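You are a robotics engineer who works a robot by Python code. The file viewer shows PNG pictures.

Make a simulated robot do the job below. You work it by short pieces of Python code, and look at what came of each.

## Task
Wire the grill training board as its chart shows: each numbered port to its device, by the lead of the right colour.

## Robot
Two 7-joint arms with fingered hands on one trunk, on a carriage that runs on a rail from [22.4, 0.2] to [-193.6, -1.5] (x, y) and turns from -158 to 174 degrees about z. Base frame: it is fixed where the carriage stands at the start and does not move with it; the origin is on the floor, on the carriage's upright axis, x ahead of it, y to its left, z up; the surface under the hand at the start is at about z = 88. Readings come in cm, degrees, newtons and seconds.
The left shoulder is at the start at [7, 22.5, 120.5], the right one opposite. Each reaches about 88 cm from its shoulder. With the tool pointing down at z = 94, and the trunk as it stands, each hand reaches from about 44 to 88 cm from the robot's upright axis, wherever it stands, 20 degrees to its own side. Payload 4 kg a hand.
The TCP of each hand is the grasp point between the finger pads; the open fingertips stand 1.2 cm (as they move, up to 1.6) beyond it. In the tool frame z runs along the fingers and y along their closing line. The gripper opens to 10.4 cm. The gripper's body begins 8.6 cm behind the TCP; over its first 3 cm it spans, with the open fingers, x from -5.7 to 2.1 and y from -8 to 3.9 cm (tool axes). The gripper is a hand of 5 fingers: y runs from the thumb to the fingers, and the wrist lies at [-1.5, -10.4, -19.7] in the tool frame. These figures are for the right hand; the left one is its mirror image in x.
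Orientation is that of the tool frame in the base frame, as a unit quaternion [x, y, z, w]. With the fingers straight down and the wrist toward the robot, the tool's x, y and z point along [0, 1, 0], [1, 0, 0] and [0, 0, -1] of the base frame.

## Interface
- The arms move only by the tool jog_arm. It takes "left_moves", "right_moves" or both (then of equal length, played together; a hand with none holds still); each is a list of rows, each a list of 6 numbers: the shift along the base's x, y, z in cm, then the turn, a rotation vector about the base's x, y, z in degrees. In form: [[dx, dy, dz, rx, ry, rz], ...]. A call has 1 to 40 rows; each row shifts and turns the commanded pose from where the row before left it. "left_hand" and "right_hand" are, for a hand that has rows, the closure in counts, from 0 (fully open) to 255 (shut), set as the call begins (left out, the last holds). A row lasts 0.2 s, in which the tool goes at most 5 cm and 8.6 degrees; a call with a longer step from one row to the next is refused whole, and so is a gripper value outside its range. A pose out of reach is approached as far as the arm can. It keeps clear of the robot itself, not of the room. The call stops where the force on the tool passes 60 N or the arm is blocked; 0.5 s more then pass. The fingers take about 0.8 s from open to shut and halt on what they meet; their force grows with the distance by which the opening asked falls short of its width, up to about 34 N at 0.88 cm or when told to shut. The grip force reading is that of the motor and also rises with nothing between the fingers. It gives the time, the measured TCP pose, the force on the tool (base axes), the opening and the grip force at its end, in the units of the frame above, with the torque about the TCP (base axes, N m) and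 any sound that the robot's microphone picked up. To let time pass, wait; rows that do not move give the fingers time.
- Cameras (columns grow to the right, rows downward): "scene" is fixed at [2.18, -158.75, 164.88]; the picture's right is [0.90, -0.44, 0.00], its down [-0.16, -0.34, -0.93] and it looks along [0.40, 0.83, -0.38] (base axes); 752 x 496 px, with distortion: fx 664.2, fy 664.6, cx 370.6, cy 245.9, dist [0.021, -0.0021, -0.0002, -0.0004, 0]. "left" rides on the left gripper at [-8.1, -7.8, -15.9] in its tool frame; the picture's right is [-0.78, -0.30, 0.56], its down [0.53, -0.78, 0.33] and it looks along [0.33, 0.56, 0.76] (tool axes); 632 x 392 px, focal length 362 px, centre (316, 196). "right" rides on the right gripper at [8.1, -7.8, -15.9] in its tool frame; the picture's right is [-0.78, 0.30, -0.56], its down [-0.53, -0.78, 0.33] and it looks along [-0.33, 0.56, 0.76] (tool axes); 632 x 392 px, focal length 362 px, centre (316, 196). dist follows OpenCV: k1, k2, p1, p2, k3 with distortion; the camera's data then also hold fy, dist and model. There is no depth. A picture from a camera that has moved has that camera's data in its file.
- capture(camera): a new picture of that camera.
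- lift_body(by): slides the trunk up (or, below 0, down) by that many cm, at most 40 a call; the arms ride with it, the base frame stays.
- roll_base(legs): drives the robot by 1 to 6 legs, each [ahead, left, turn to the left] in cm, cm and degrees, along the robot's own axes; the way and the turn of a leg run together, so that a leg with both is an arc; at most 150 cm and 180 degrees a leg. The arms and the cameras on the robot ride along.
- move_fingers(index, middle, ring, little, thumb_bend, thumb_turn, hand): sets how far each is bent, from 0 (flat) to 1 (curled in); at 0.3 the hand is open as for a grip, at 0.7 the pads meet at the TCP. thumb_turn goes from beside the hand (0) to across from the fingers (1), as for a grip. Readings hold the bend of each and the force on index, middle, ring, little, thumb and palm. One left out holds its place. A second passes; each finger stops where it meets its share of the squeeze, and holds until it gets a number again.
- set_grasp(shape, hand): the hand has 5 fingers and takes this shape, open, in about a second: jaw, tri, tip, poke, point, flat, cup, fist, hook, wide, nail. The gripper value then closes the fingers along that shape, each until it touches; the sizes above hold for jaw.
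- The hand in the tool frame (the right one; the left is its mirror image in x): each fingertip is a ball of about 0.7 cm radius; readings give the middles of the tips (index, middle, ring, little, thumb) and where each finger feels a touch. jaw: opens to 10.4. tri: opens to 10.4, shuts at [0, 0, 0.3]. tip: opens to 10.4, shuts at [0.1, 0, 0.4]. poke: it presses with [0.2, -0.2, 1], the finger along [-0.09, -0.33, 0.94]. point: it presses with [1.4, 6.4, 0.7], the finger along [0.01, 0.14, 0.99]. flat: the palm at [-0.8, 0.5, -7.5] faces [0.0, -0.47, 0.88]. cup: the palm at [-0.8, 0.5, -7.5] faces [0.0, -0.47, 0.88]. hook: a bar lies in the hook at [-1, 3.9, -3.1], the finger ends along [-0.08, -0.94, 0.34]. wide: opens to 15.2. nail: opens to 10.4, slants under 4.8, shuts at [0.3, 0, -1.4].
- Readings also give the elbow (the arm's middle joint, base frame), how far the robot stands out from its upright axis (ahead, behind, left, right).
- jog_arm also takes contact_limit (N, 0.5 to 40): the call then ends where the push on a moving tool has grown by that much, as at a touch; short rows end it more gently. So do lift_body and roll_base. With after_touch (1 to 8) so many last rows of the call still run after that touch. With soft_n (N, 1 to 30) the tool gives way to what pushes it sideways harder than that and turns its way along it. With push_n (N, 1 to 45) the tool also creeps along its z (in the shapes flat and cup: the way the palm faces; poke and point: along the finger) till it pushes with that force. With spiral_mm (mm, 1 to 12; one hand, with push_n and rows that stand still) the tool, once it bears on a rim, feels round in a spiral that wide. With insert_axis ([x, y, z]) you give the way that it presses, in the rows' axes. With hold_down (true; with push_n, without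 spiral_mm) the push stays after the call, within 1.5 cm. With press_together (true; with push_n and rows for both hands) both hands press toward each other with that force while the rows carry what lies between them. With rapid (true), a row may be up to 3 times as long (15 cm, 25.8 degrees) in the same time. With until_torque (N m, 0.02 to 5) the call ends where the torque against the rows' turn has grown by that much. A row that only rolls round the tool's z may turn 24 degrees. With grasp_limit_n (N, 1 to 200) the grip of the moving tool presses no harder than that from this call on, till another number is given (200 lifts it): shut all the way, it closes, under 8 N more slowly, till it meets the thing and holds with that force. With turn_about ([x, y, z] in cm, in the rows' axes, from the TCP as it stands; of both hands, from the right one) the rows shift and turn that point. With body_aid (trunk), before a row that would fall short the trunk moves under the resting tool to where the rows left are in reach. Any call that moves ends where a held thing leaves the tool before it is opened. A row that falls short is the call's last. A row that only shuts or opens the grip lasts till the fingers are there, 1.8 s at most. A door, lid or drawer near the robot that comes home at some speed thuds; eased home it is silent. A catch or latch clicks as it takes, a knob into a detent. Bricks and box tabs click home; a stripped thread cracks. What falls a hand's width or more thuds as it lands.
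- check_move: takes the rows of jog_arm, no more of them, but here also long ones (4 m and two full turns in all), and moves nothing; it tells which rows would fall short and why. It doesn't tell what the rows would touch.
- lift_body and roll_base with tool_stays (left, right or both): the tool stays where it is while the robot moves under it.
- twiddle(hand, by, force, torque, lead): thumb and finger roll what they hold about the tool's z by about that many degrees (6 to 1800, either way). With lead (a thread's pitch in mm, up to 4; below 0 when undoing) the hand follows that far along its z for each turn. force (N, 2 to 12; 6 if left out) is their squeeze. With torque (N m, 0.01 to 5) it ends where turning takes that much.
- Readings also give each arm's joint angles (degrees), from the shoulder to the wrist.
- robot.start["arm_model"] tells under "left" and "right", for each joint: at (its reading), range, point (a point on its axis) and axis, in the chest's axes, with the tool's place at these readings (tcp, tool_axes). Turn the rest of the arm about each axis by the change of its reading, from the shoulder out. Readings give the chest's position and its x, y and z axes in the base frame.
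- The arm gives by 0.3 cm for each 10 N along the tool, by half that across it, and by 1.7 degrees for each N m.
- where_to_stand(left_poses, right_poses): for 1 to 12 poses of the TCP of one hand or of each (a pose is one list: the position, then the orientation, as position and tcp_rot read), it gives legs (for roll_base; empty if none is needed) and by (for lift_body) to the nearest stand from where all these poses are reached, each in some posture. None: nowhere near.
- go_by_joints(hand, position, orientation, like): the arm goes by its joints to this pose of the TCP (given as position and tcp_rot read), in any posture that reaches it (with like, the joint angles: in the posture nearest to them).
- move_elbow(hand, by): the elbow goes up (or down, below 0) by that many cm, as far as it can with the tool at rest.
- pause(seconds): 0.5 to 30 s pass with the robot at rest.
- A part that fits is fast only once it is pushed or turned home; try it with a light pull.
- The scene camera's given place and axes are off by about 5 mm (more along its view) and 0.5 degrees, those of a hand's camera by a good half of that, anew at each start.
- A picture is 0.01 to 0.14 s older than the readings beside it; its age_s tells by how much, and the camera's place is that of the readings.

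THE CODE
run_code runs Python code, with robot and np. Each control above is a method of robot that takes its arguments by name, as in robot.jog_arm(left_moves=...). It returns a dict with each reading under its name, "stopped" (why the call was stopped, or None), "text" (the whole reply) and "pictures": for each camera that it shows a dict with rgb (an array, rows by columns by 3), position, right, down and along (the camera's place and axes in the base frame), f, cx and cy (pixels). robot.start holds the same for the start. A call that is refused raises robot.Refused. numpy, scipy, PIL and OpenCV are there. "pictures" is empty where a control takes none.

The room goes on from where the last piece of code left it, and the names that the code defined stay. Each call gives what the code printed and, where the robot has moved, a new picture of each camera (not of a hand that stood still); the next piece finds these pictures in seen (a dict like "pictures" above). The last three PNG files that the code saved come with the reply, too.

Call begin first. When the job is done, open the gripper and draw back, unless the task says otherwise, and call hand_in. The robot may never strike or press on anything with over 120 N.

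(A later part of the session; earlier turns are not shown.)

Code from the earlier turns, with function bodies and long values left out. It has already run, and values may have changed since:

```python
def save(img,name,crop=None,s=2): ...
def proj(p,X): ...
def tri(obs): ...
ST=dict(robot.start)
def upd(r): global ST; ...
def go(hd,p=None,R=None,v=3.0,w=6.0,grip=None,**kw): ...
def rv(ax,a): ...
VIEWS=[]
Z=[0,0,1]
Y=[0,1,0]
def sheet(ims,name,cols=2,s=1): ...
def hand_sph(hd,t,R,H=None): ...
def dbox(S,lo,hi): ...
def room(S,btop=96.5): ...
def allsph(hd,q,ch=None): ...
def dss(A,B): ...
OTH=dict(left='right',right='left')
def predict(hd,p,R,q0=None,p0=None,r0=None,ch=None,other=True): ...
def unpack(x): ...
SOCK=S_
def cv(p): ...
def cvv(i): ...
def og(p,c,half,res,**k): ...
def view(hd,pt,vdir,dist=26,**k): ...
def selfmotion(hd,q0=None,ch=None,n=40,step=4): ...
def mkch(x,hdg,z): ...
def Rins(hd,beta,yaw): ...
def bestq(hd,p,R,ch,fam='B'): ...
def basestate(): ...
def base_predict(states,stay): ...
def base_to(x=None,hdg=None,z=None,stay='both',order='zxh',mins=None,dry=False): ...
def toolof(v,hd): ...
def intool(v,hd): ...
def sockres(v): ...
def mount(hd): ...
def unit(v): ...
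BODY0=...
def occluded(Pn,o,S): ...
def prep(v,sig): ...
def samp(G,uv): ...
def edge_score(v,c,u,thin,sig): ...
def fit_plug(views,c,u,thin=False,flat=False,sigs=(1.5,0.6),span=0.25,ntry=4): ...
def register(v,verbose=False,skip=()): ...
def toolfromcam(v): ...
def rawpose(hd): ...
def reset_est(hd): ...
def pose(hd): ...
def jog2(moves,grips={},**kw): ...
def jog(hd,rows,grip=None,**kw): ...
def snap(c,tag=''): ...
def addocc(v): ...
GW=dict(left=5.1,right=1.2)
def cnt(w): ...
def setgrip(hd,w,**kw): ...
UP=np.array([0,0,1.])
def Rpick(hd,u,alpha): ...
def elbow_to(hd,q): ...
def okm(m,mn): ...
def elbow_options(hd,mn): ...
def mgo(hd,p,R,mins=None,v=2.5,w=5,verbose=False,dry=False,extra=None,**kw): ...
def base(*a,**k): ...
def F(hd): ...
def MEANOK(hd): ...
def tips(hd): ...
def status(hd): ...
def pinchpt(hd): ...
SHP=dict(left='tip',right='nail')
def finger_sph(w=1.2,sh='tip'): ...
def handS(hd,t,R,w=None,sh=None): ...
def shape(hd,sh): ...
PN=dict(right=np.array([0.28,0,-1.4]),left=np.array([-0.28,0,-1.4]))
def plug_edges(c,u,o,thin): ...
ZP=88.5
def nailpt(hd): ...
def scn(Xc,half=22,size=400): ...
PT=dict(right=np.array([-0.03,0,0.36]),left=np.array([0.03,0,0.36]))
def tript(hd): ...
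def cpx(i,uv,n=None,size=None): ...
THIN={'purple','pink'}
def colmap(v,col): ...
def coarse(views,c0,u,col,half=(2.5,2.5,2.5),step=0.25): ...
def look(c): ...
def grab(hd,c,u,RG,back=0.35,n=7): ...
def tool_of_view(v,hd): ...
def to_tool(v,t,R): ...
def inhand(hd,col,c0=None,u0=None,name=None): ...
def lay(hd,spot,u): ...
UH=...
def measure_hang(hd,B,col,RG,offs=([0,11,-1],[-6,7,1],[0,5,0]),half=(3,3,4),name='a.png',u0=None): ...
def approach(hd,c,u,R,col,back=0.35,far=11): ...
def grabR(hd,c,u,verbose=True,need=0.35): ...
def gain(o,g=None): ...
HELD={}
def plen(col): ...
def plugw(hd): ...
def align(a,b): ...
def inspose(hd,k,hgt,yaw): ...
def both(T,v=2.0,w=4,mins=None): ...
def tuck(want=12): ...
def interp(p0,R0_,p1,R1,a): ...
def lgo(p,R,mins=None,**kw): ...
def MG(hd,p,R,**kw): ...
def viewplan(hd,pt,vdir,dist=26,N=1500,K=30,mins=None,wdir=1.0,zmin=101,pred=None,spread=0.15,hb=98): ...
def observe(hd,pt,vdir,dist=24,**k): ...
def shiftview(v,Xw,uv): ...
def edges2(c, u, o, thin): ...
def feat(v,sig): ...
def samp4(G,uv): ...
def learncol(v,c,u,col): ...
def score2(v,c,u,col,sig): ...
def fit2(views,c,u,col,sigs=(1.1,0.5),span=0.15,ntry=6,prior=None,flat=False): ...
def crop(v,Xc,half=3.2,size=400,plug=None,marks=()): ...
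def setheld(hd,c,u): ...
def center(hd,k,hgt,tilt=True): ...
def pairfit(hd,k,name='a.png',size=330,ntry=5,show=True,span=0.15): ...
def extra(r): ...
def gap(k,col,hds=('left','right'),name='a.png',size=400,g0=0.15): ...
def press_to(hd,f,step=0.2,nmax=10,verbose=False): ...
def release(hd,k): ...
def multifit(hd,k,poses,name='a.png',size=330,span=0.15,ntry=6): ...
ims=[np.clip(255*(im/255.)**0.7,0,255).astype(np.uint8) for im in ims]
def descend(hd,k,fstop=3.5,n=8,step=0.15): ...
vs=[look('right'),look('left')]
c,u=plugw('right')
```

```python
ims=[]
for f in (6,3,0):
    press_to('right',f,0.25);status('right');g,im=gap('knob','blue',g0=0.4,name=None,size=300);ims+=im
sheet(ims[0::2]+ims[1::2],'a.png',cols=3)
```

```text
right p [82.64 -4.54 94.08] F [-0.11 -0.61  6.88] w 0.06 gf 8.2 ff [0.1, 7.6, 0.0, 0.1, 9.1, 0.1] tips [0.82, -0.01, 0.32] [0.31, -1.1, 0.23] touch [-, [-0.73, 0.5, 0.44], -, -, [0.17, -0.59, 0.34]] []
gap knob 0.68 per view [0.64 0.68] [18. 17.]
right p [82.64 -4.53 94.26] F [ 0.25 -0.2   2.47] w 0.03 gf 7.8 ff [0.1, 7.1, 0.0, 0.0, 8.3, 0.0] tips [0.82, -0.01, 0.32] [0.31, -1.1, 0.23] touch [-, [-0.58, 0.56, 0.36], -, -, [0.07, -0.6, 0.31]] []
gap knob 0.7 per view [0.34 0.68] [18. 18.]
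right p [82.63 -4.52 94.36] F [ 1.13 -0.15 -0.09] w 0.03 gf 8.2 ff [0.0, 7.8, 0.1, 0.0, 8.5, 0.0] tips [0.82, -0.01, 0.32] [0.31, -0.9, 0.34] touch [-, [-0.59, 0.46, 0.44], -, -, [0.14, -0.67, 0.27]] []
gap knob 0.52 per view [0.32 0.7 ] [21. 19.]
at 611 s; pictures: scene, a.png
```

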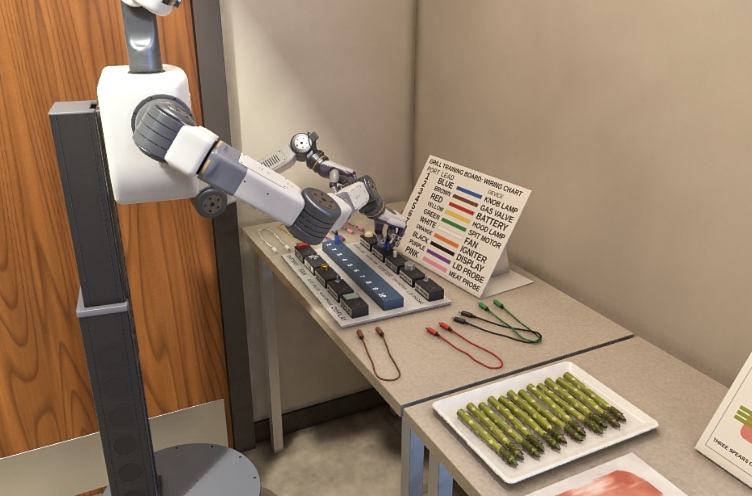

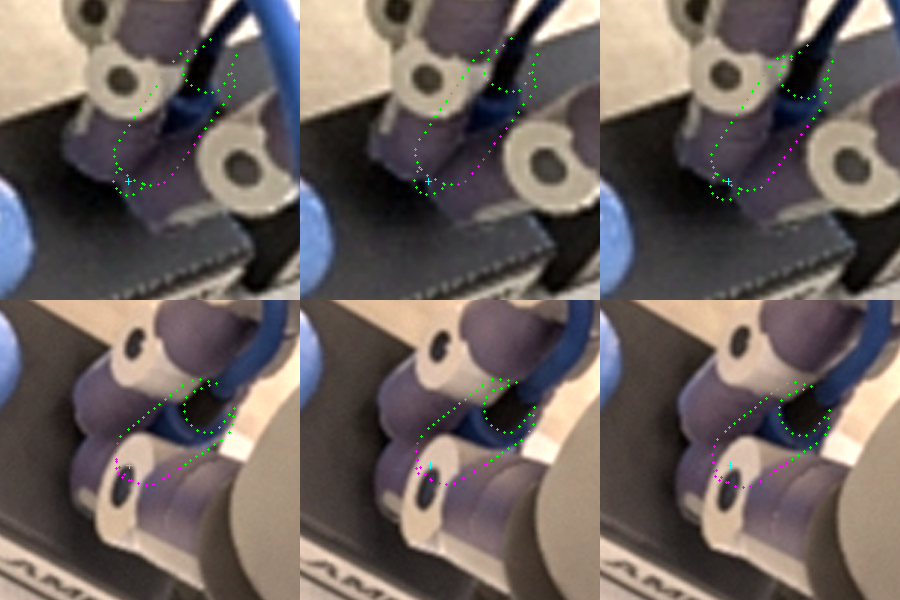

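```python
setgrip('right',2.6,grasp_limit_n=5);jog('right',[[0]*6]*3);status('right')
vs=[look('right'),look('left')]
c,u,s_=fit2(vs,SOCK['knob']+UP*1.65,-UP,'blue',span=0.15);print(c-SOCK['knob'],u,s_,'tip',c+u*2.25-SOCK['knob'])
t,R=pose('right');print('in tool',R.inv().apply(c-t),R.inv().apply(u),toolfromcam(vs[0])[0]-t)
sheet([crop(v,c,2.8,400,plug=(c,u,False),marks=[SOCK['knob']]) for v in vs],'a.png')
```

```text
right p [82.63 -4.52 94.36] F [-0.19 -0.22  0.16] w 2.81 gf 0.1 ff [0.1, 0.0, 0.1, 0.0, 0.1, 0.0] tips [0.97, 2.11, 0.43] [-0.05, -2.14, 0.28] touch None []
[ 0.05 -0.11  1.55] [ 0.02  0.04 -1.  ] [44, 50] tip [ 0.1  -0.01 -0.7 ]
in tool [-0.52 -0.12  0.78] [-0.15 -0.02  0.99] [-0.2  -0.13 -0.12]
at 613 s; pictures: scene, right, a.png
```

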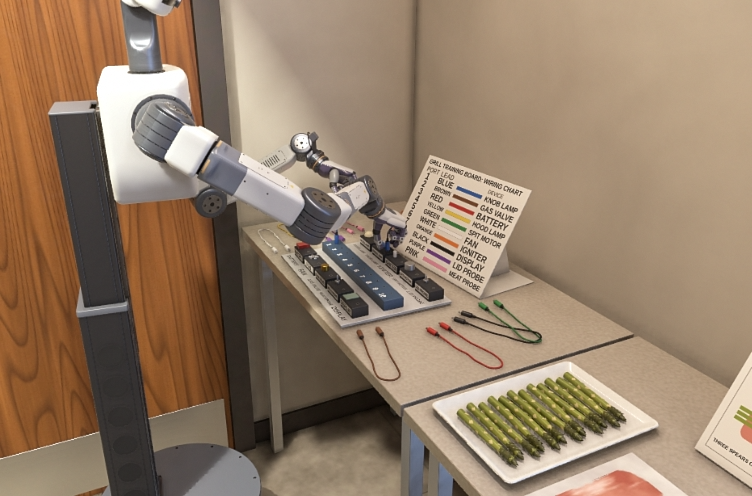

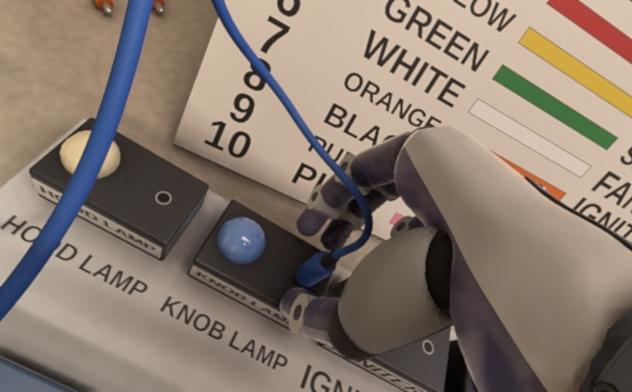

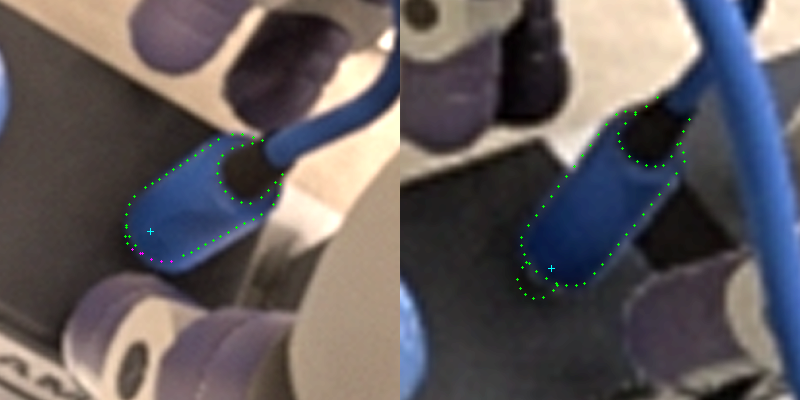

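```python
def regrip(hd,c,u,vown,n=9,back=0.45):
    t,R=toolfromcam(vown);g=c-u*back;d=g-(t+R.apply(PT[hd]+[0,-0.1,0]));print('regrip shift',d)
    t0,R0_=pose(hd);go(hd,t0+d,R0_,v=0.4);jog(hd,[[0]*6]*2,255,grasp_limit_n=n);GW[hd]=0.7;jog(hd,[[0]*6]*3);status(hd)
    t1,R1=pose(hd);HELD[hd]['c']=R.inv().apply(c-(t+d));HELD[hd]['u']=R.inv().apply(u)
regrip('right',c,u,vs[0])
dz,snd=descend('right','knob',18,n=10,step=0.15);status('right')
```

```text
regrip shift [ 0.21 -0.28  0.06]
right p [82.81 -4.84 94.38] F [ 0.31 -0.76  1.82] w 0.02 gf 8.5 ff [5.5, 12.1, 0.0, 0.0, 10.8, 0.0] tips [0.87, 0.08, 0.28] [0.03, -1.32, 0.41] touch [[0.56, -0.02, 0.36], [-0.48, 0.35, 0.86], -, -, [-0.01, -0.82, 0.38]] []
   -0.79 [ 0.1  -2.83  3.92] [6.1, 11.8] 11.3 0.02 []
   -0.92 [ 0.33 -2.65  5.47] [6.2, 12.2] 11.3 0.02 []
   -1.04 [ 0.03 -2.94  6.49] [6.1, 12.4] 11.7 0.02 []
   -1.14 [-0.37 -3.31  9.64] [6.2, 12.1] 12.9 0.02 []
   -1.23 [-0.22 -3.79 11.33] [6.3, 12.6] 12.9 0.02 []
   -1.36 [-1.32 -3.12 10.11] [4.9, 11.3] 12.9 0.02 ['heard: snap']
right p [82.76 -4.93 93.64] F [-1.32 -3.12 10.11] w 0.02 gf 8.4 ff [4.9, 11.3, 0.0, 0.1, 12.9, 0.1] tips [0.82, 0.02, 0.27] [0.03, -1.32, 0.41] touch [[0.63, 0.0, -0.09], [-0.45, 0.25, 0.66], -, -, [-0.13, -0.88, 0.32]] ['heard: snap']
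at 621 s; pictures: scene, right
```

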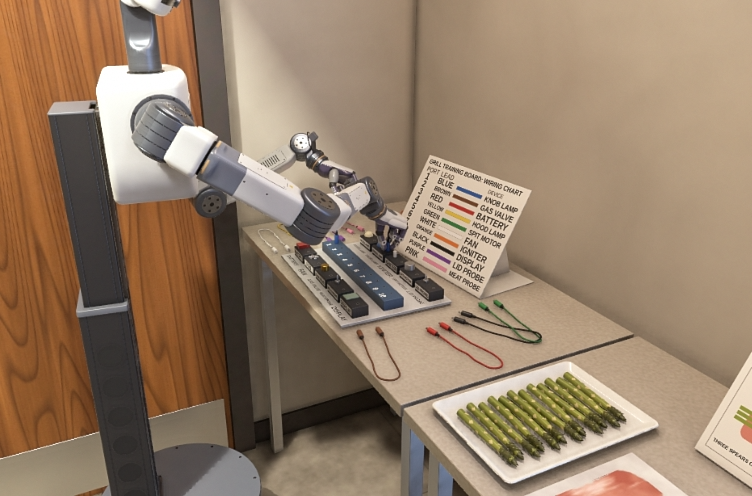

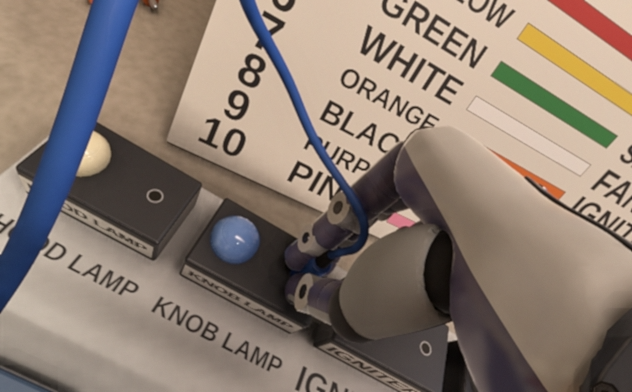

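```python
print(press_to('right',14,0.15,nmax=4,verbose=True))
release('right','knob');g,_=gap('knob','blue')
p,R=pose('right');print(MG('right',p+[-1,-7,6],R,mins=dict(board=-3)))
p,R=pose('left');print(MG('left',p+[0,4,6],R,mins=dict(board=0)))
v=snap('scene');save(v['rgb'],'b.png',(260,170,480,340),4)
```

```text
-0.15 [-0.59 -2.21  8.95] []
    -0.15 [-0.46 -2.16 10.73] []
    -0.15 [-0.82 -2.08 12.92] []
    -0.08 [-0.88 -2.2  12.63] []
[]
right p [82.92 -8.54 98.55] F [0.2 0.4 0.2] w 2.76 gf 0.0 ff [0.0, 0.0, 0.1, 0.0, 0.0, 0.0] tips [0.9, 1.97, 0.46] [0.04, -2.08, 0.37] touch None []
sounds []
gap knob 0.12 per view [0.08 0.12] [51. 29.]
True
True
at 634 s; pictures: scene, right, left, a.png, b.png
```

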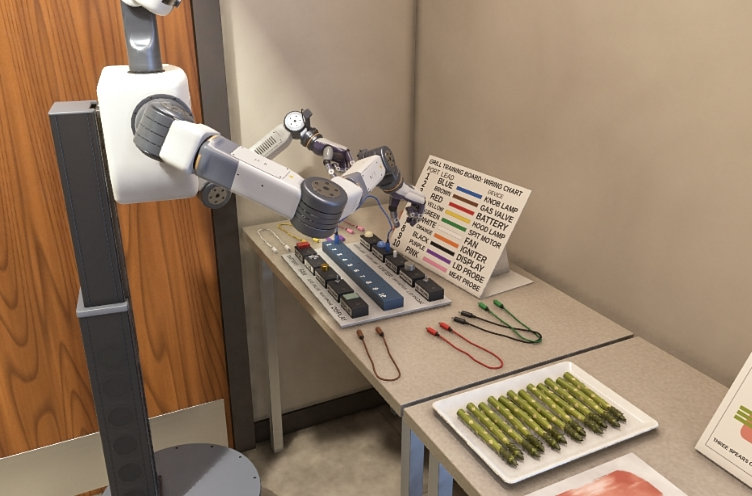

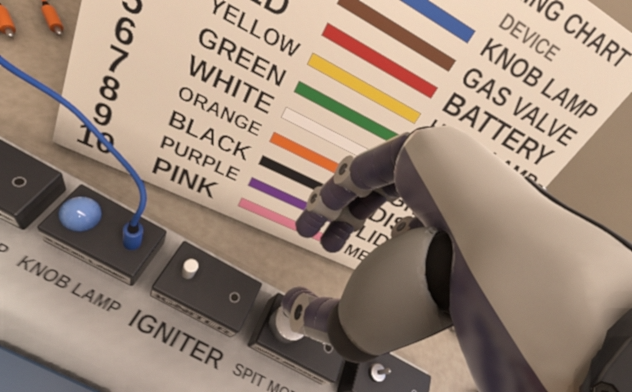

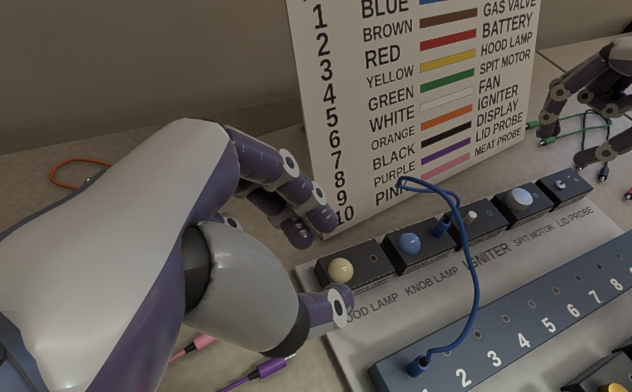

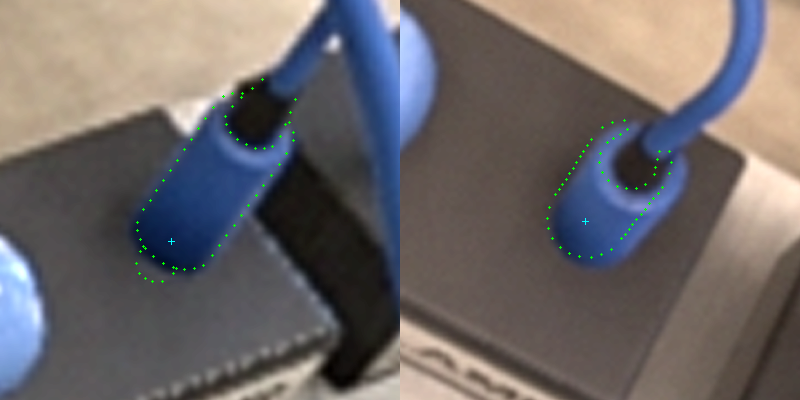

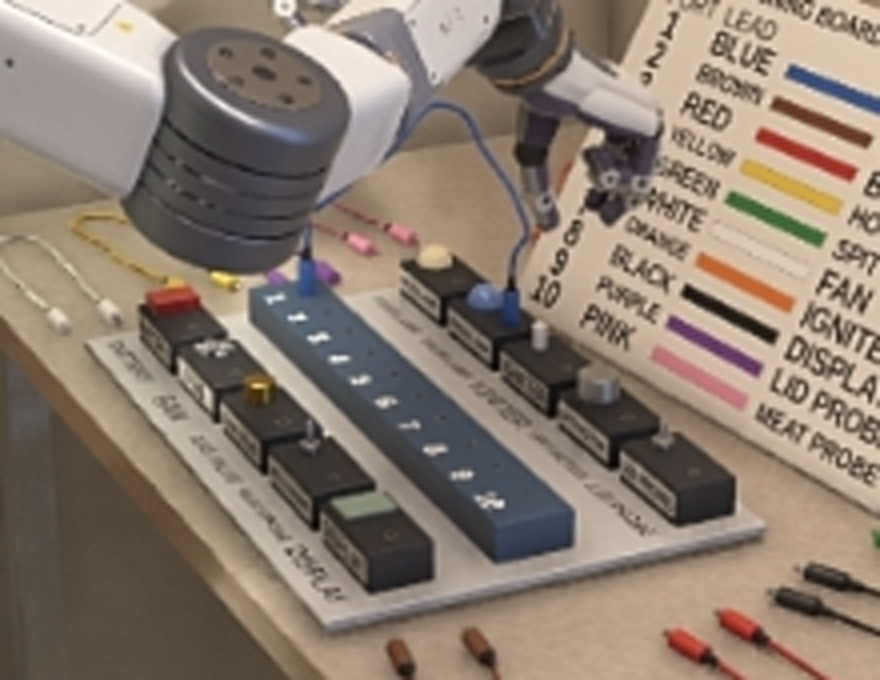

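```python
vL=cvv(10);vR=cvv(2)
save(og(vL,[80,24,ZP],(26,18),0.05,step=2,lab=4),'a.png',None,1)
vg=[v for v in VIEWS if v['cam']=='right' and v['id']>17]
best=min(vg,key=lambda v:np.linalg.norm(v['position']-[88,-52,ZP])+100*(not(20<proj(cv(v),np.array([90,-54,ZP]))[0]<600 and 20<proj(cv(v),np.array([90,-54,ZP]))[1]<120)))
print(best['id'],best['position'])
sheet([og(cv(best),[88,-48,88.2],(13,14),0.045,step=2,lab=4),og(vR,[88,-48,88.2],(13,14),0.045,step=2,lab=4)],'b.png')
```

```text
31 [ 57.72 -50.37 106.11]
at 634 s; pictures: a.png, b.png
```

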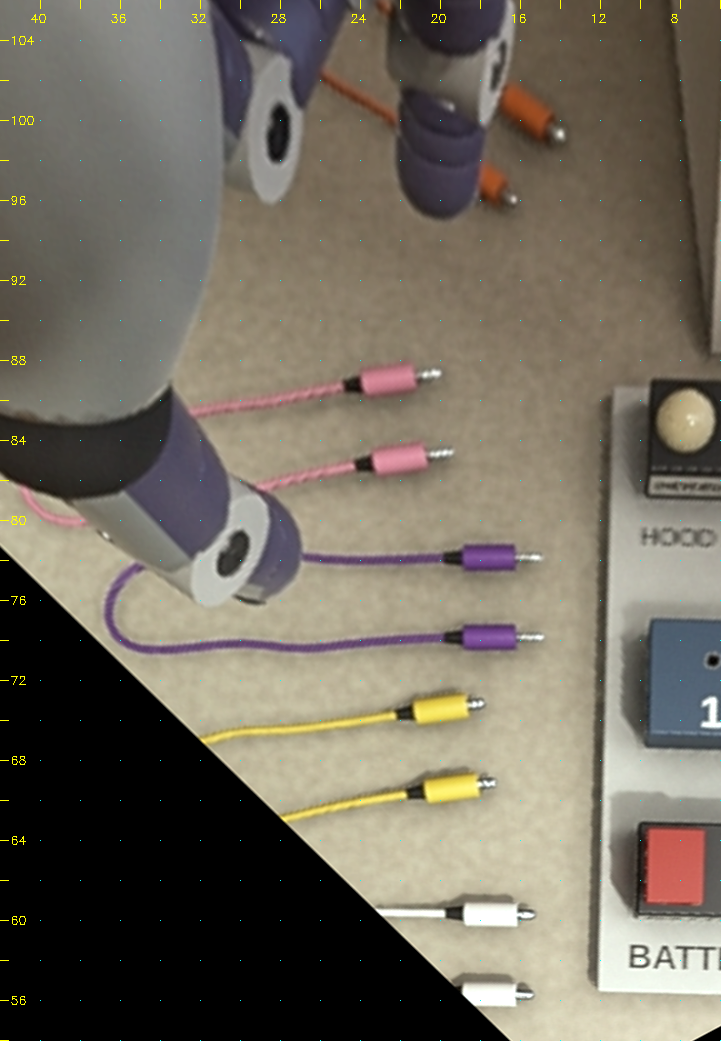

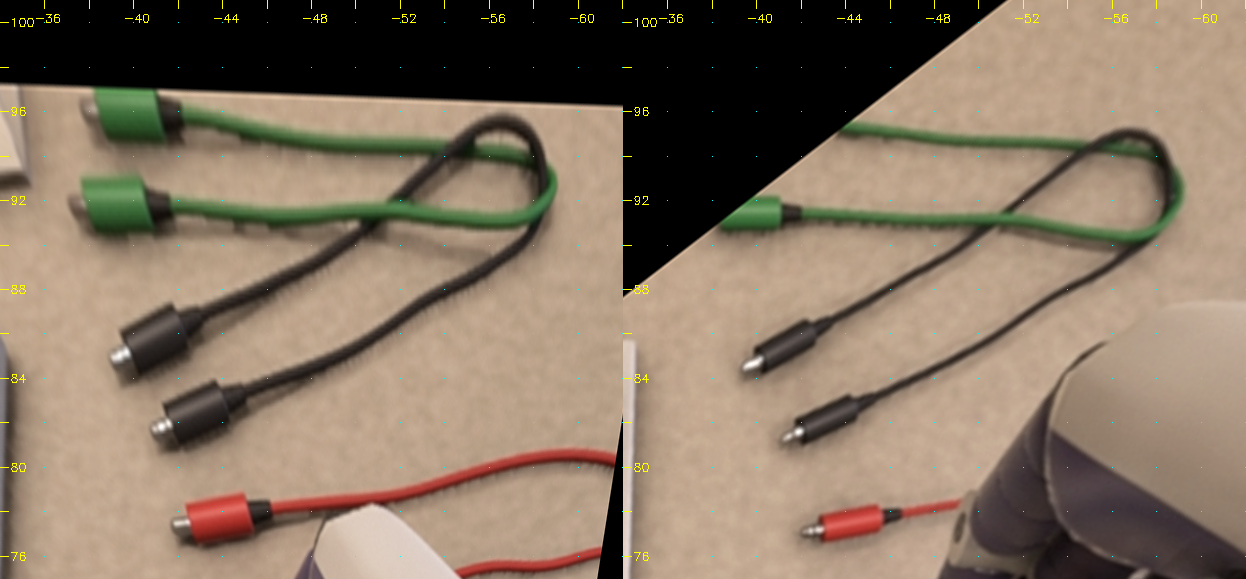

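```python
CH0=np.array([93.6,-35.2,88.]);CHY=unit([-5.4,41.7,0]);_b=np.array([CHY[1],-CHY[0],0]);CHU=unit(_b*14+UP*26.9);CHN=np.cross(CHY,CHU);CHN*=np.sign(CHN[0])
def dchart(S):
    L=S.copy();d=S[:,:3]-CH0;L[:,0]=d@CHU;L[:,1]=d@CHY;L[:,2]=d@CHN
    return dbox(L,[0,0,0],[30.5,42.5,8])
PLUGS=dict(white=([56.3,17.5],[0,-1]),yellow=([66.6,19.3],[0.15,-1]),purple=([74.1,17.5],[0,-1]),pink=([83.1,22.0],[0.12,-1]),orange=([97,18],[-0.55,-0.83]),
 brown=([58.0,-38.7],[0.2,1]),red=([73.4,-44],[-0.1,1]),black=([82.2,-43.2],[-0.42,0.9]),green=([91.5,-39.6],[0.03,1]))
JOB=dict(blue=('p1','knob'),brown=('p2','gas'),red=('p3','bat'),yellow=('p4','hood'),green=('p5','spit'),white=('p6','fan'),orange=('p7','ign'),black=('p8','disp'),purple=('p9','lid'),pink=('p10','meat'))
_fs=finger_sph
def addocc(v):
    L=[]
    for hd in OTH:
        t,R=toolfromcam(v) if v['cam']==hd else v['est'][hd];ft=np.array(v['st'][hd+'_fingertips'])*([1,1,1] if hd=='right' else [-1,1,1]);sh=SHP[hd]
        w=float(np.clip(ft[0][1]-ft[4][1]-1.45,0.3,10.4));S=_fs(w,sh).copy()
        if sh=='tri':
            for i0,j in((0,0),(10,1),(20,4)):
                d=ft[j]-S[i0,:3];n=7 if j==4 else 6;S[i0:i0+n,:3]+=np.outer(np.linspace(1,0.45,n),d)
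        L.append(hand_sph(hd,t,R.as_matrix(),np.vstack([S,BODY0])))
    O=np.vstack(L);O[:,3]*=0.92;v['occ']=O[np.linalg.norm(O[:,:3]-v['position'],axis=1)>O[:,3]+3];return v
def pick_hover(hd,col,c=None,u=None,name='a.png'):
    if c is None:c,u=PLUGS[col]
    c=np.array([c[0],c[1],ZP]);u=unit([u[0],u[1],0]);R=Rpick(hd,u,0);sg=1 if hd=='right' else -1
    if SHP[hd]!='nail':shape(hd,'nail')
    setgrip(hd,2.2,grasp_limit_n=5)
    p=c-R.apply(PN[hd])+R.apply([-3*sg,-2,-9])
    if not MG(hd,p,R,mins=dict(board=0)):return None
    upd(robot.pause(seconds=0.5));v=addocc(snap(hd))
    c1,s1=max([coarse([v],c,rv(Z,a).apply(u),col,(1.2,1.2,0),0.15) for a in(-10,0,10)],key=lambda a:a[1])
    c2,u2,s_=fit2([v],c1,u,col,flat=True,ntry=4);print('plug',col,c2,u2,s_)
    sheet([crop(v,c2,3,300,plug=(c2,u2,col in THIN))],name,cols=1)
    return c2,u2,s_
def pick(hd,c,u):
    R=Rpick(hd,u,0);p=c-R.apply(PN[hd])
    if not MG(hd,p+[0,0,4],R,mins=dict(board=-1,table=-2),v=2):return False
    go(hd,p+[0,0,0.9],R,v=1,contact_limit=4)
    r=jog(hd,[[0,0,-0.1,0,0,0]]*12,contact_limit=2.5);print('nail tips z',tips(hd)[[0,4],2])
    if tips(hd)[0,2]>89.0: status(hd);return False
    jog(hd,[[0]*6]*3,255,grasp_limit_n=5,push_n=3);GW[hd]=1.1
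    jog(hd,[[0,0,0.6,0,0,0]]*2+[[0]*6]*2);status(hd);ff=ST[hd+'_finger forces']
    return ff[0]>2.5 and ff[4]>2.5 and ST[hd+'_grip_width']>0.4
print(MG('right',[72,-28,114],Rins('right',20,0),mins=dict(board=0)))
print(MG('left',[74,16,114],Rins('left',10,0),mins=dict(board=0)))
print(base(6,-5,None,order='xh'),basestate());tuck(14);print(ST['left_joint angles'],ST['left_elbow'])
m=pick_hover('left','yellow');print(ST['left_joint angles'],room(allsph('left',ST['left_joint angles'])))
```

```text
True
True
True [  6.17  -5.   135.6 ]
[42.4, 9.6, -4.2, 92.5, 14.7, -96.1, 15.2] [39.46, 25.22, 112.26]
plug yellow [66.68 19.5  88.5 ] [ 0.13 -0.99  0.  ] [46]
[12.9, 17.0, -7.4, 106.4, 4.6, -82.3, 24.0] {'wall': np.float64(4.907867204006408), 'back': np.float64(48.73131544476645), 'table': np.float64(5.642805044187995), 'board': np.float64(8.823214872778287), 'chart': np.float64(27.26210430465023)}
at 652 s; pictures: scene, right, left, a.png
```

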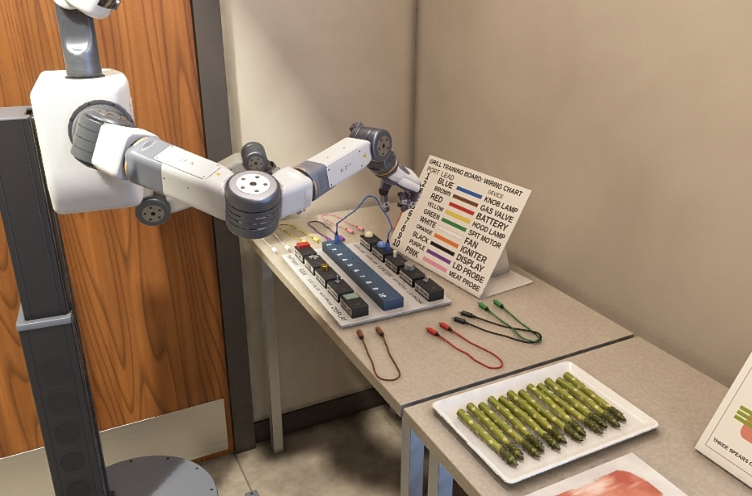

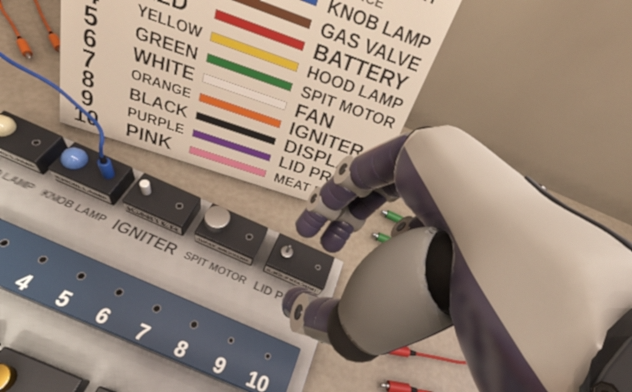

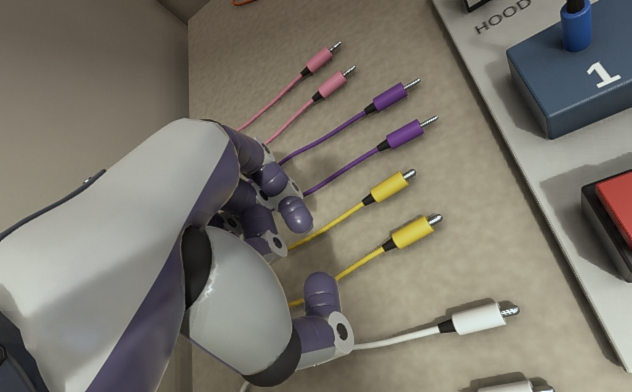

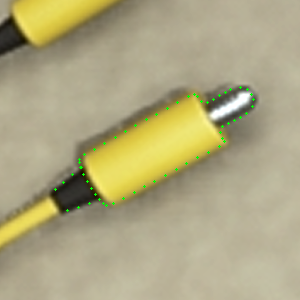

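```python
YC=-14.
def Rtop(hd): return rv(Y,-20)*Rins(hd,40,0)
def seq(hd,wps,v=1.5,w=4,**kw):
    for p,R in wps:
        if not MG(hd,p,R,v=v,w=w,**kw):return False
    return True
ok=pick('left',m[0],m[1]);print(ok)
if ok:
    p,R=pose('left');Rm=interp(p,R,p,Rtop('left'),0.5)[1]
    ok=seq('left',[([67,21,104],R),([68,21,120],Rm),([67,18,133],Rtop('left'))],mins=dict(table=-2,board=-1));print(ok,ST['left_joint angles']);status('left')
```

```text
STOPPED: stopped in row 4 (left hand): the force on the tool changed by as much as was asked; the commanded pose now lies on the row's line, as far along as the tool got
nail tips z [89.36 89.4 ]
left p [66.43 19.75 87.93] F [-0.8 -0.1  0.6] w 2.38 gf 0.0 ff [0.1, 0.0, 0.0, 0.1, 0.0, 0.0] tips [-0.22, 1.9, -1.43] [-0.34, -1.98, -1.47] touch None []
False
at 656 s; pictures: scene, left
```

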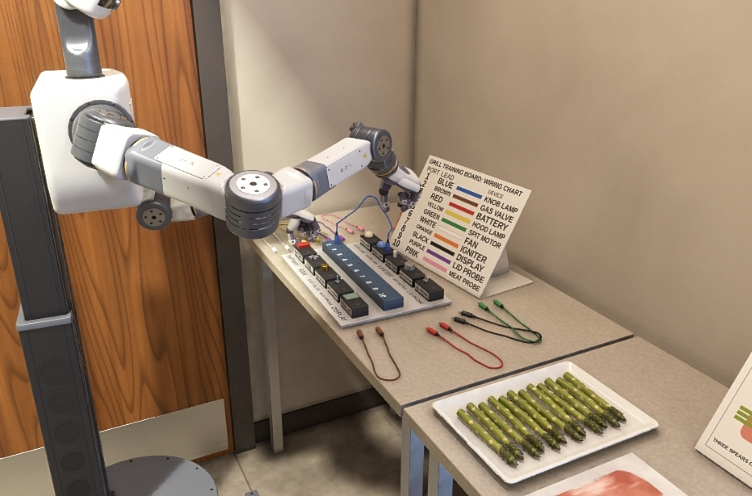

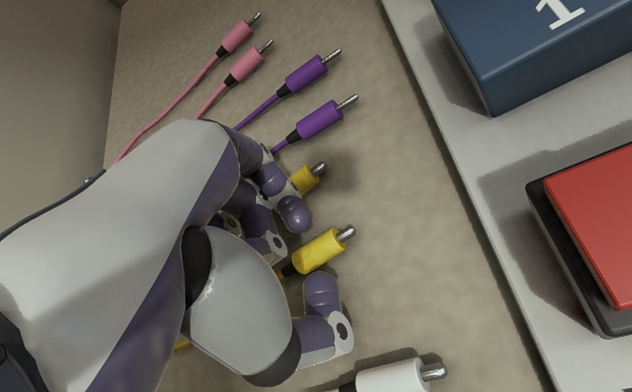

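```python
for i in range(5):
    r=jog('left',[[0,0,-0.15,0,0,0]]+[[0]*6]*3);status('left');print(tips('left')[[0,4],2])
    if F('left')[2]>1.5:break
```

```text
left p [66.38 19.68 87.76] F [-0.72 -0.24  2.58] w 2.34 gf 0.1 ff [3.0, 0.0, 0.1, 0.0, 0.0, 0.0] tips [-0.22, 1.9, -1.43] [-0.34, -1.98, -1.47] touch [[0.0, 3.93, -1.48], -, -, -, -] []
[89.2  89.23]
at 657 s; pictures: scene
```

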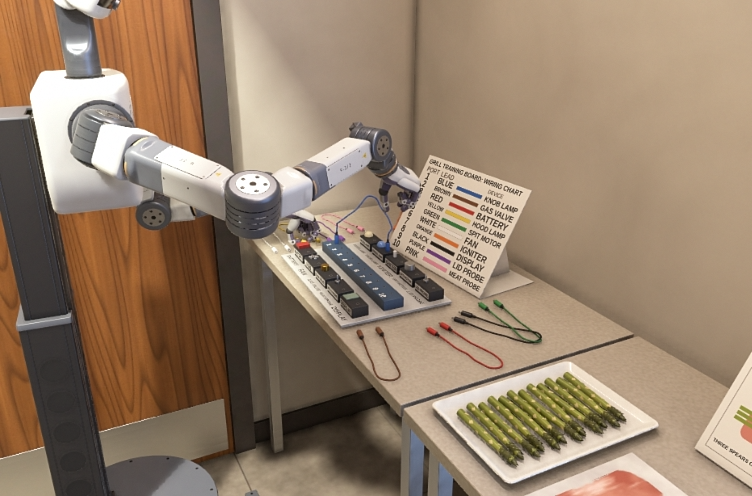

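```python
def pick(hd,c,u,shift=0.3,pitch=4,w=1.9):
    R=Rpick(hd,u,0);R=rv(R.apply([1,0,0]),-pitch)*R
    assert R.apply([0,1,0])[2]>=-1e-6
    p=c-R.apply(PN[hd]+[0,shift,0])
    if not MG(hd,p+[0,0,2.5],R,mins=dict(board=-1,table=-3.5),v=2):return False
    setgrip(hd,w);go(hd,p+[0,0,0.9],R,v=1,contact_limit=4)
    for k in range(3):
        r=jog(hd,[[0,0,-0.1,0,0,0]]*12,contact_limit=3)
        if tips(hd)[[0,4],2].mean()<88.95:break
        r=jog(hd,[[0,0,-0.1,0,0,0]]+[[0]*6]*2)
        if F(hd)[2]>3:break
    print('nail tips z',tips(hd)[[0,4],2])
    if tips(hd)[[0,4],2].mean()>89.0: status(hd);return False
    jog(hd,[[0]*6]*3,255,grasp_limit_n=5,push_n=3);GW[hd]=1.1
    jog(hd,[[0,0,0.6,0,0,0]]*2+[[0]*6]*2);status(hd);ff=ST[hd+'_finger forces']
    return ff[0]>2.5 and ff[4]>2.5 and ST[hd+'_grip_width']>0.4
jog('left',[[0,0,0.7,0,0,0]]*2)
ok=pick('left',m[0],m[1]);print(ok)
if ok:
    p,R=pose('left');Rm=interp(p,R,p,Rtop('left'),0.5)[1]
    ok=seq('left',[([67,21,104],R),([68,21,120],Rm),([67,18,133],Rtop('left'))],mins=dict(table=-2,board=-1));print(ok,ST['left_joint angles']);status('left')
```

```text
STOPPED: stopped in row 9 (left hand): the force on the tool changed by as much as was asked; the commanded pose now lies on the row's line, as far along as the tool got
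nail tips z [88.89 88.88]
left p [66.43 19.81 88.51] F [-0.4  -0.06  0.16] w 0.75 gf 4.9 ff [4.4, 0.1, 0.0, 0.1, 4.5, 0.0] tips [-0.34, 1.03, -1.39] [-0.31, -1.43, -1.42] touch [[-0.32, 0.52, -1.3], -, -, -, [-0.32, -0.66, -1.43]] []
True
True [44.7, 14.0, 14.1, 114.5, 44.3, -98.7, 26.1]
left p [ 67.01  17.9  132.9 ] F [ 0.5 -0.5 -0.1] w 0.73 gf 5.2 ff [4.2, 0.1, 0.0, 0.0, 4.4, 0.1] tips [-0.36, 0.86, -1.38] [-0.21, -1.28, -1.53] touch [[-0.21, 0.33, -1.07], -, -, -, [-0.25, -0.81, -1.28]] []
at 674 s; pictures: scene, left
```

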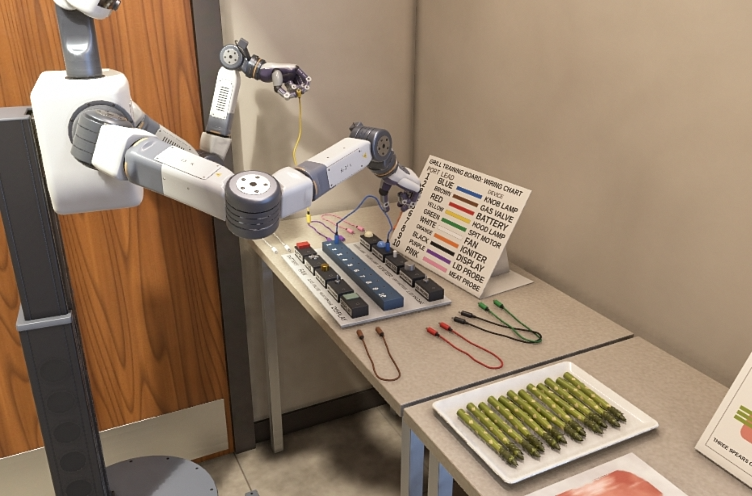

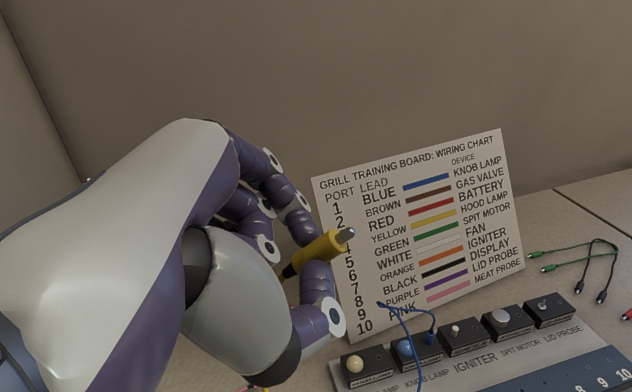

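```python
print(base(None,None,141,stay=None));print(MG('right',[62,-36,114],Rins('right',20,0)))
print(MG('left',[66,8,147],Rtop('left'),v=1.5,verbose=True))
print(MG('left',[64,-16,149],Rtop('left'),v=1.5,verbose=True))
print(base(8,-12,None,order='hx'),basestate());upd(robot.pause(seconds=6));status('left')
def measure_hang(hd,B,col,RG,offs=([0,11,-1],[-6,7,1],[0,5,0]),half=(3.5,3.5,3),name='a.png',u0=None):
    sg=1 if hd=='left' else -1;vs=[];B=np.array(B,float);th=col in THIN;ud=[0,0,-1] if u0 is None else u0
    yawR=rv(Z,np.degrees(np.arctan2(*RG.apply([0,1,0])[[1,0]])))
    for k,off in enumerate(offs):
        off=yawR.apply([off[0],off[1]*sg,off[2]])
        if not MG(hd,B-RG.apply(PT[hd])+off,RG,mins=dict(board=0),v=2):return None
        upd(robot.pause(seconds=0.5));vs.append(look(hd))
        if k==0 and half is not None:
            B,s_=coarse(vs+[look('scene'),look(OTH[hd])],B,ud,col,half,0.3)
        if k==1: B,s_=coarse(vs,B,ud,col,(2.5,2.5,3),0.25)
    vsn=look('scene');B2,s2=coarse(vs,B,ud,col,(2,2,2.5),0.2)
    L=[coarse(vs,B2,u,col,(0.9,0.9,1.2),0.15)+(u,) for u in UH];B2,s2,u2=max(L,key=lambda a:a[1])
    c,u,per=fit2(vs,B2,u2,col,span=0.2,ntry=4)
    print('hang',col,'coarse',round(s2,2),'->',c,u,per,'from upper',c-pose(OTH[hd])[0])
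    sheet([crop(v,c,3,240,plug=(c,u,th)) for v in vs+[vsn]],name,cols=4)
    return c,u,per
RG=Rins('right',20,0);setgrip('right',3.6,grasp_limit_n=5)
m=measure_hang('right',pose('left')[0]+[0,3.5,-37.5],'yellow',RG)
```

```text
True
True
left [  58.93    7.66    0.25  113.65   35.12 -103.65   39.38] {'wall': 8.1, 'back': 47.3, 'table': 27.5, 'board': 25.2, 'chart': 41.9, 'other': 40.9, 'err': 0.0}
True
left [ 68.41  -8.96 -29.06 100.51  16.44 -93.89  61.15] {'wall': 10.5, 'back': 48.2, 'table': 31.8, 'board': 26.7, 'chart': 46.3, 'other': 21.5, 'err': 0.0}
True
True [  8.17 -12.2  141.29]
left p [ 63.92 -16.3  149.15] F [-0.09  0.06 -0.31] w 0.7 gf 5.0 ff [4.5, 0.0, 0.0, 0.0, 4.5, 0.0] tips [-0.36, 0.86, -1.38] [-0.32, -1.3, -1.42] touch [[-0.2, 0.39, -1.09], -, -, -, [-0.34, -0.78, -1.38]] []
hang yellow coarse 2.53 -> [ 65.06 -11.66 111.17] [ 0.    0.01 -1.  ] [61, 55, 57] from upper [  1.14   4.64 -37.98]
at 701 s; pictures: scene, right, left, a.png
```

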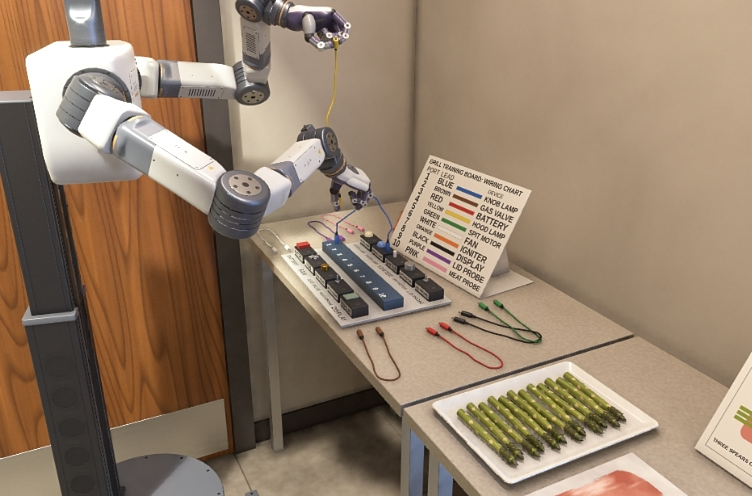

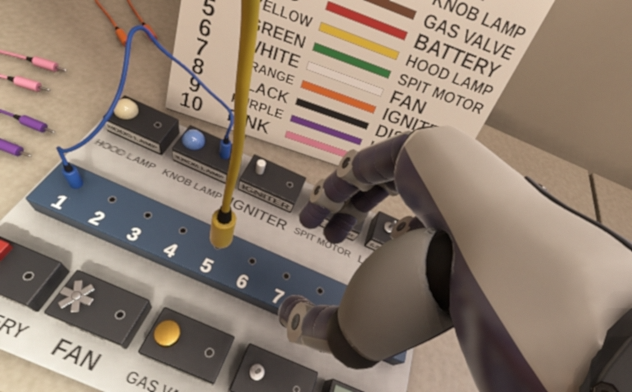

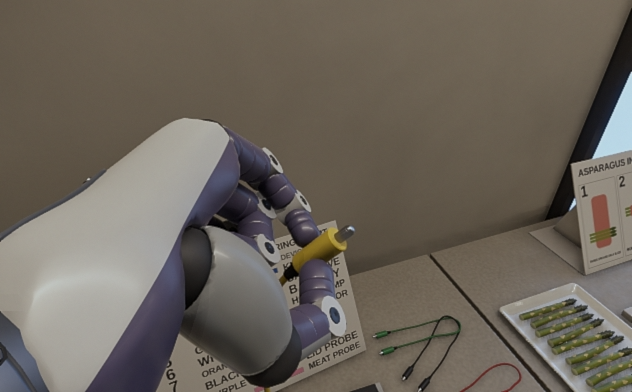

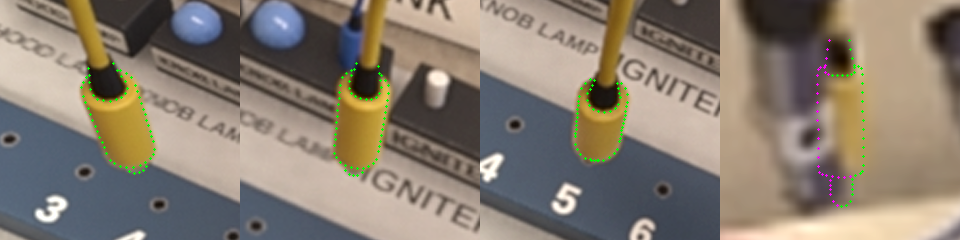

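```python
def grab2(hd,c,u,R,col,back=0.4,n=5,name='b.png'):
    sg=1 if hd=='right' else -1;th=col in THIN;side=unit(R.apply([-sg,0,0])*[1,1,0.3]);ims=[]
    tgt=lambda c,u:c-u*back-R.apply(PT[hd]+[0,-0.1,0])
    for d in (2.2,0):
        if not MG(hd,tgt(c,u)+side*d,R,mins=dict(board=0,other=1),v=1.2 if d else 0.7):return False
    for it in range(3):
        upd(robot.pause(seconds=0.5));v=addocc(snap(hd));c0,u0=c,u;ray_=unit(c-v['position'])
        c1,_=coarse([v],c,u,col,(0.8,0.8,0),0.1)
        pr=lambda cc,uu:((cc[2]-c0[2])/0.04)**2+(np.linalg.norm(uu-u0)/0.06)**2
        c,u,s_=fit2([v],c1,u,col,span=0.08,ntry=3,prior=pr);e=tgt(c,u)-pose(hd)[0];print(' pre-close offset',e,s_)
        ims=[crop(v,c,2.8,260,plug=(c,u,th))]
        if s_[0]<25: sheet(ims,name,cols=1);return False
        if np.linalg.norm(e)<0.1:break
        go(hd,tgt(c,u),R,v=0.5)
        if np.linalg.norm(e)<0.35:break
    jog(hd,[[0]*6]*2,255,grasp_limit_n=n);GW[hd]=0.7;jog(hd,[[0]*6]*10);status(hd);print('   mid',ST[hd+'_fingertips'][1])
    ims.append(crop(snap(hd),c,2.8,260));jog(hd,[[0]*6]*2,255,grasp_limit_n=4)
    HELD[hd]=dict(col=col,c=np.array([0,-0.1,0.36+back]),u=unit([-0.1*sg,-0.05,1]))
    sheet(ims,name,cols=2);ff=ST[hd+'_finger forces'];return ff[0]>0.5 and ff[1]>0.5 and ff[4]>2
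RG2=Rins('right',17,0);print(grab2('right',m[0],m[1],RG2,'yellow'))
def swap_wps(N):
    s=1 if N=='right' else -1;T=OTH[N];y=lambda d:YC+d*s
    return [{N:([58,y(-19),133],Rins(N,5,30)),T:([66,y(2),116],Rins(T,17,0))},
            {N:([57,y(-18),117],Rins(N,-45,50)),T:([66,y(3),128],Rins(T,15,0))},
            {N:([60,y(-5),113.5],Rins(N,-55,50)),T:([62.5,y(-2),143],Rins(T,12,0))}]
def simulate(wps):
    q={hd:np.array(ST[hd+'_joint angles'],float) for hd in OTH}
    for W in wps:
        q0=dict(q)
        for hd,(p,R) in W.items():
            q[hd],m_=predict(hd,np.array(p,float),R,q0=q[hd],other=False);print(' ',hd,q[hd].round(),m_)
        print('  hands',[round(dss(*[allsph(hd,q0[hd]+(q[hd]-q0[hd])*a) for hd in OTH]),1) for a in(.25,.5,.75,1)])
simulate(swap_wps('left'))
```

```text
pre-close offset [-0.06  0.09 -0.01] [58]
right p [ 65.1  -11.66 111.92] F [-0.09  0.09 -0.08] w 0.15 gf 2.5 ff [1.2, 3.7, 0.1, 0.0, 3.1, 0.0] tips [0.81, 0.13, 0.24] [0.11, -1.18, 0.28] touch [[0.56, 0.06, 0.16], [-0.49, 0.43, 0.43], -, -, [0.08, -0.6, 0.34]] []
   mid [-0.84, 0.59, 0.48]
True
  left [ 68.  46. -40. 125.  69. -99.  47.] {'wall': -2.3, 'back': 50.7, 'table': 37.6, 'board': 33.8, 'chart': 45.0, 'err': 0.0}
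  right [ 63.  31. -65.  99.  50. -66.  55.] {'wall': 52.0, 'back': 46.8, 'table': 23.3, 'board': 15.0, 'chart': 31.8, 'err': 0.0}
  hands [np.float64(10.1), np.float64(5.9), np.float64(7.1), np.float64(12.6)]
  left [  62.   39.  -83.  136.   11. -102.   30.] {'wall': -2.0, 'back': 53.6, 'table': 26.3, 'board': 18.0, 'chart': 38.6, 'err': 0.0}
  right [ 75.  31. -60.  99.  60. -79.  54.] {'wall': 54.2, 'back': 46.8, 'table': 28.3, 'board': 20.0, 'chart': 33.9, 'err': 0.0}
  hands [np.float64(11.0), np.float64(12.7), np.float64(14.6), np.float64(15.9)]
  left [  63.   14.  -91.  110.    0. -105.   29.] {'wall': 6.5, 'back': 54.5, 'table': 22.8, 'board': 14.5, 'chart': 35.8, 'err': 0.0}
  right [ 93.  21. -56.  96.  68. -96.  59.] {'wall': 48.6, 'back': 47.5, 'table': 40.3, 'board': 32.0, 'chart': 40.1, 'err': 0.0}
  hands [np.float64(13.2), np.float64(12.9), np.float64(14.8), np.float64(17.8)]
at 710 s; pictures: scene, right, b.png
```

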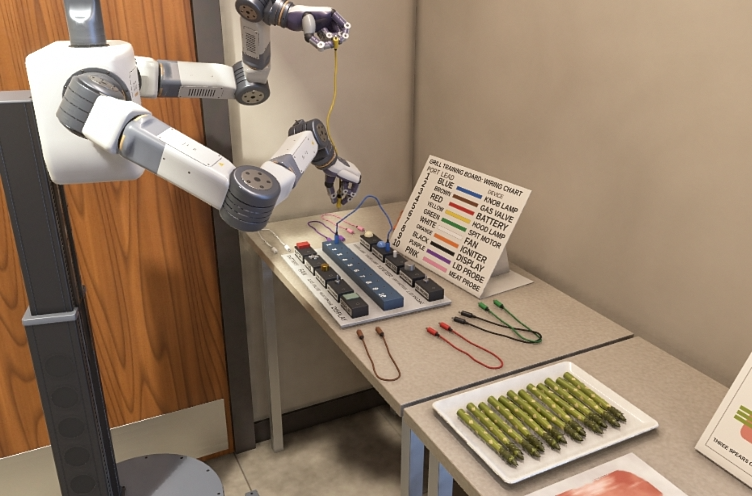

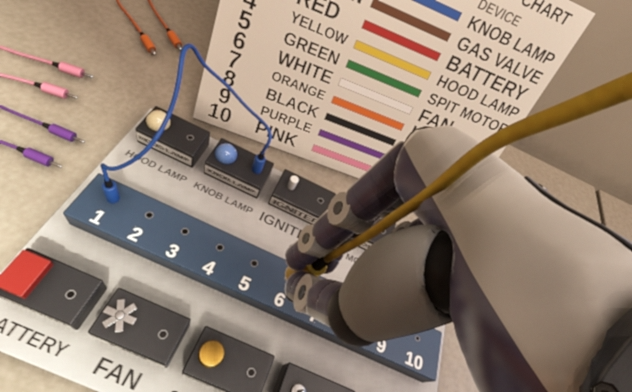

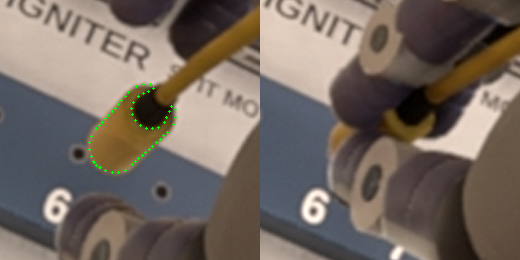

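```python
XOFF=dict(right=0.25,left=0.0)
def grab2(hd,c,u,R,col,back=0.4,n=5,name='b.png',steps=(2.2,0)):
    sg=1 if hd=='right' else -1;th=col in THIN;side=unit(R.apply([-sg,0,0])*[1,1,0.3]);ims=[]
    tgt=lambda c,u:c-u*back-R.apply(PT[hd]+[XOFF[hd]*sg,-0.1,0])
    for d in steps:
        if not MG(hd,tgt(c,u)+side*d,R,mins=dict(board=0,other=1),v=1.2 if d else 0.7):return False
    for it in range(3):
        upd(robot.pause(seconds=0.5));v=addocc(snap(hd));c0,u0=c,u
        c1,_=coarse([v],c,u,col,(0.8,0.8,0),0.1)
        pr=lambda cc,uu:((cc[2]-c0[2])/0.04)**2+(np.linalg.norm(uu-u0)/0.06)**2
        c,u,s_=fit2([v],c1,u,col,span=0.08,ntry=3,prior=pr);e=tgt(c,u)-pose(hd)[0];print(' pre-close offset',e,s_)
        ims=[crop(v,c,2.8,260,plug=(c,u,th))]
        if s_[0]<25: sheet(ims,name,cols=1);return False
        if np.linalg.norm(e)<0.07:break
        go(hd,tgt(c,u),R,v=0.5)
        if np.linalg.norm(e)<0.35:break
    jog(hd,[[0]*6]*2,255,grasp_limit_n=n);GW[hd]=0.7;jog(hd,[[0]*6]*10);status(hd);print('   mid',ST[hd+'_fingertips'][1])
    ims.append(crop(snap(hd),c,2.8,260));jog(hd,[[0]*6]*2,255,grasp_limit_n=4)
    HELD[hd]=dict(col=col,c=np.array([0,-0.1,0.36+back]),u=unit([-0.1*sg,-0.05,1]))
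    sheet(ims,name,cols=2);ff=ST[hd+'_finger forces'];return ff[0]>0.5 and ff[1]>0.5 and ff[4]>2
setgrip('right',3.6);upd(robot.pause(seconds=2))
print(grab2('right',m[0],m[1],RG2,'yellow',steps=(0,)))
```

```text
pre-close offset [-0.05 -0.31 -0.04] [57]
right p [ 65.12 -12.29 111.88] F [-0.04  0.11  0.01] w 0.21 gf 4.3 ff [4.6, 3.8, 0.0, 0.0, 5.0, 0.0] tips [0.87, 0.81, 0.54] [0.04, -1.15, 0.36] touch [[0.61, 0.33, 0.41], [-0.38, 0.26, 0.73], -, -, [0.13, -0.67, 0.39]] []
   mid [-0.72, 0.61, 0.46]
True
at 720 s; pictures: scene, right, b.png
```

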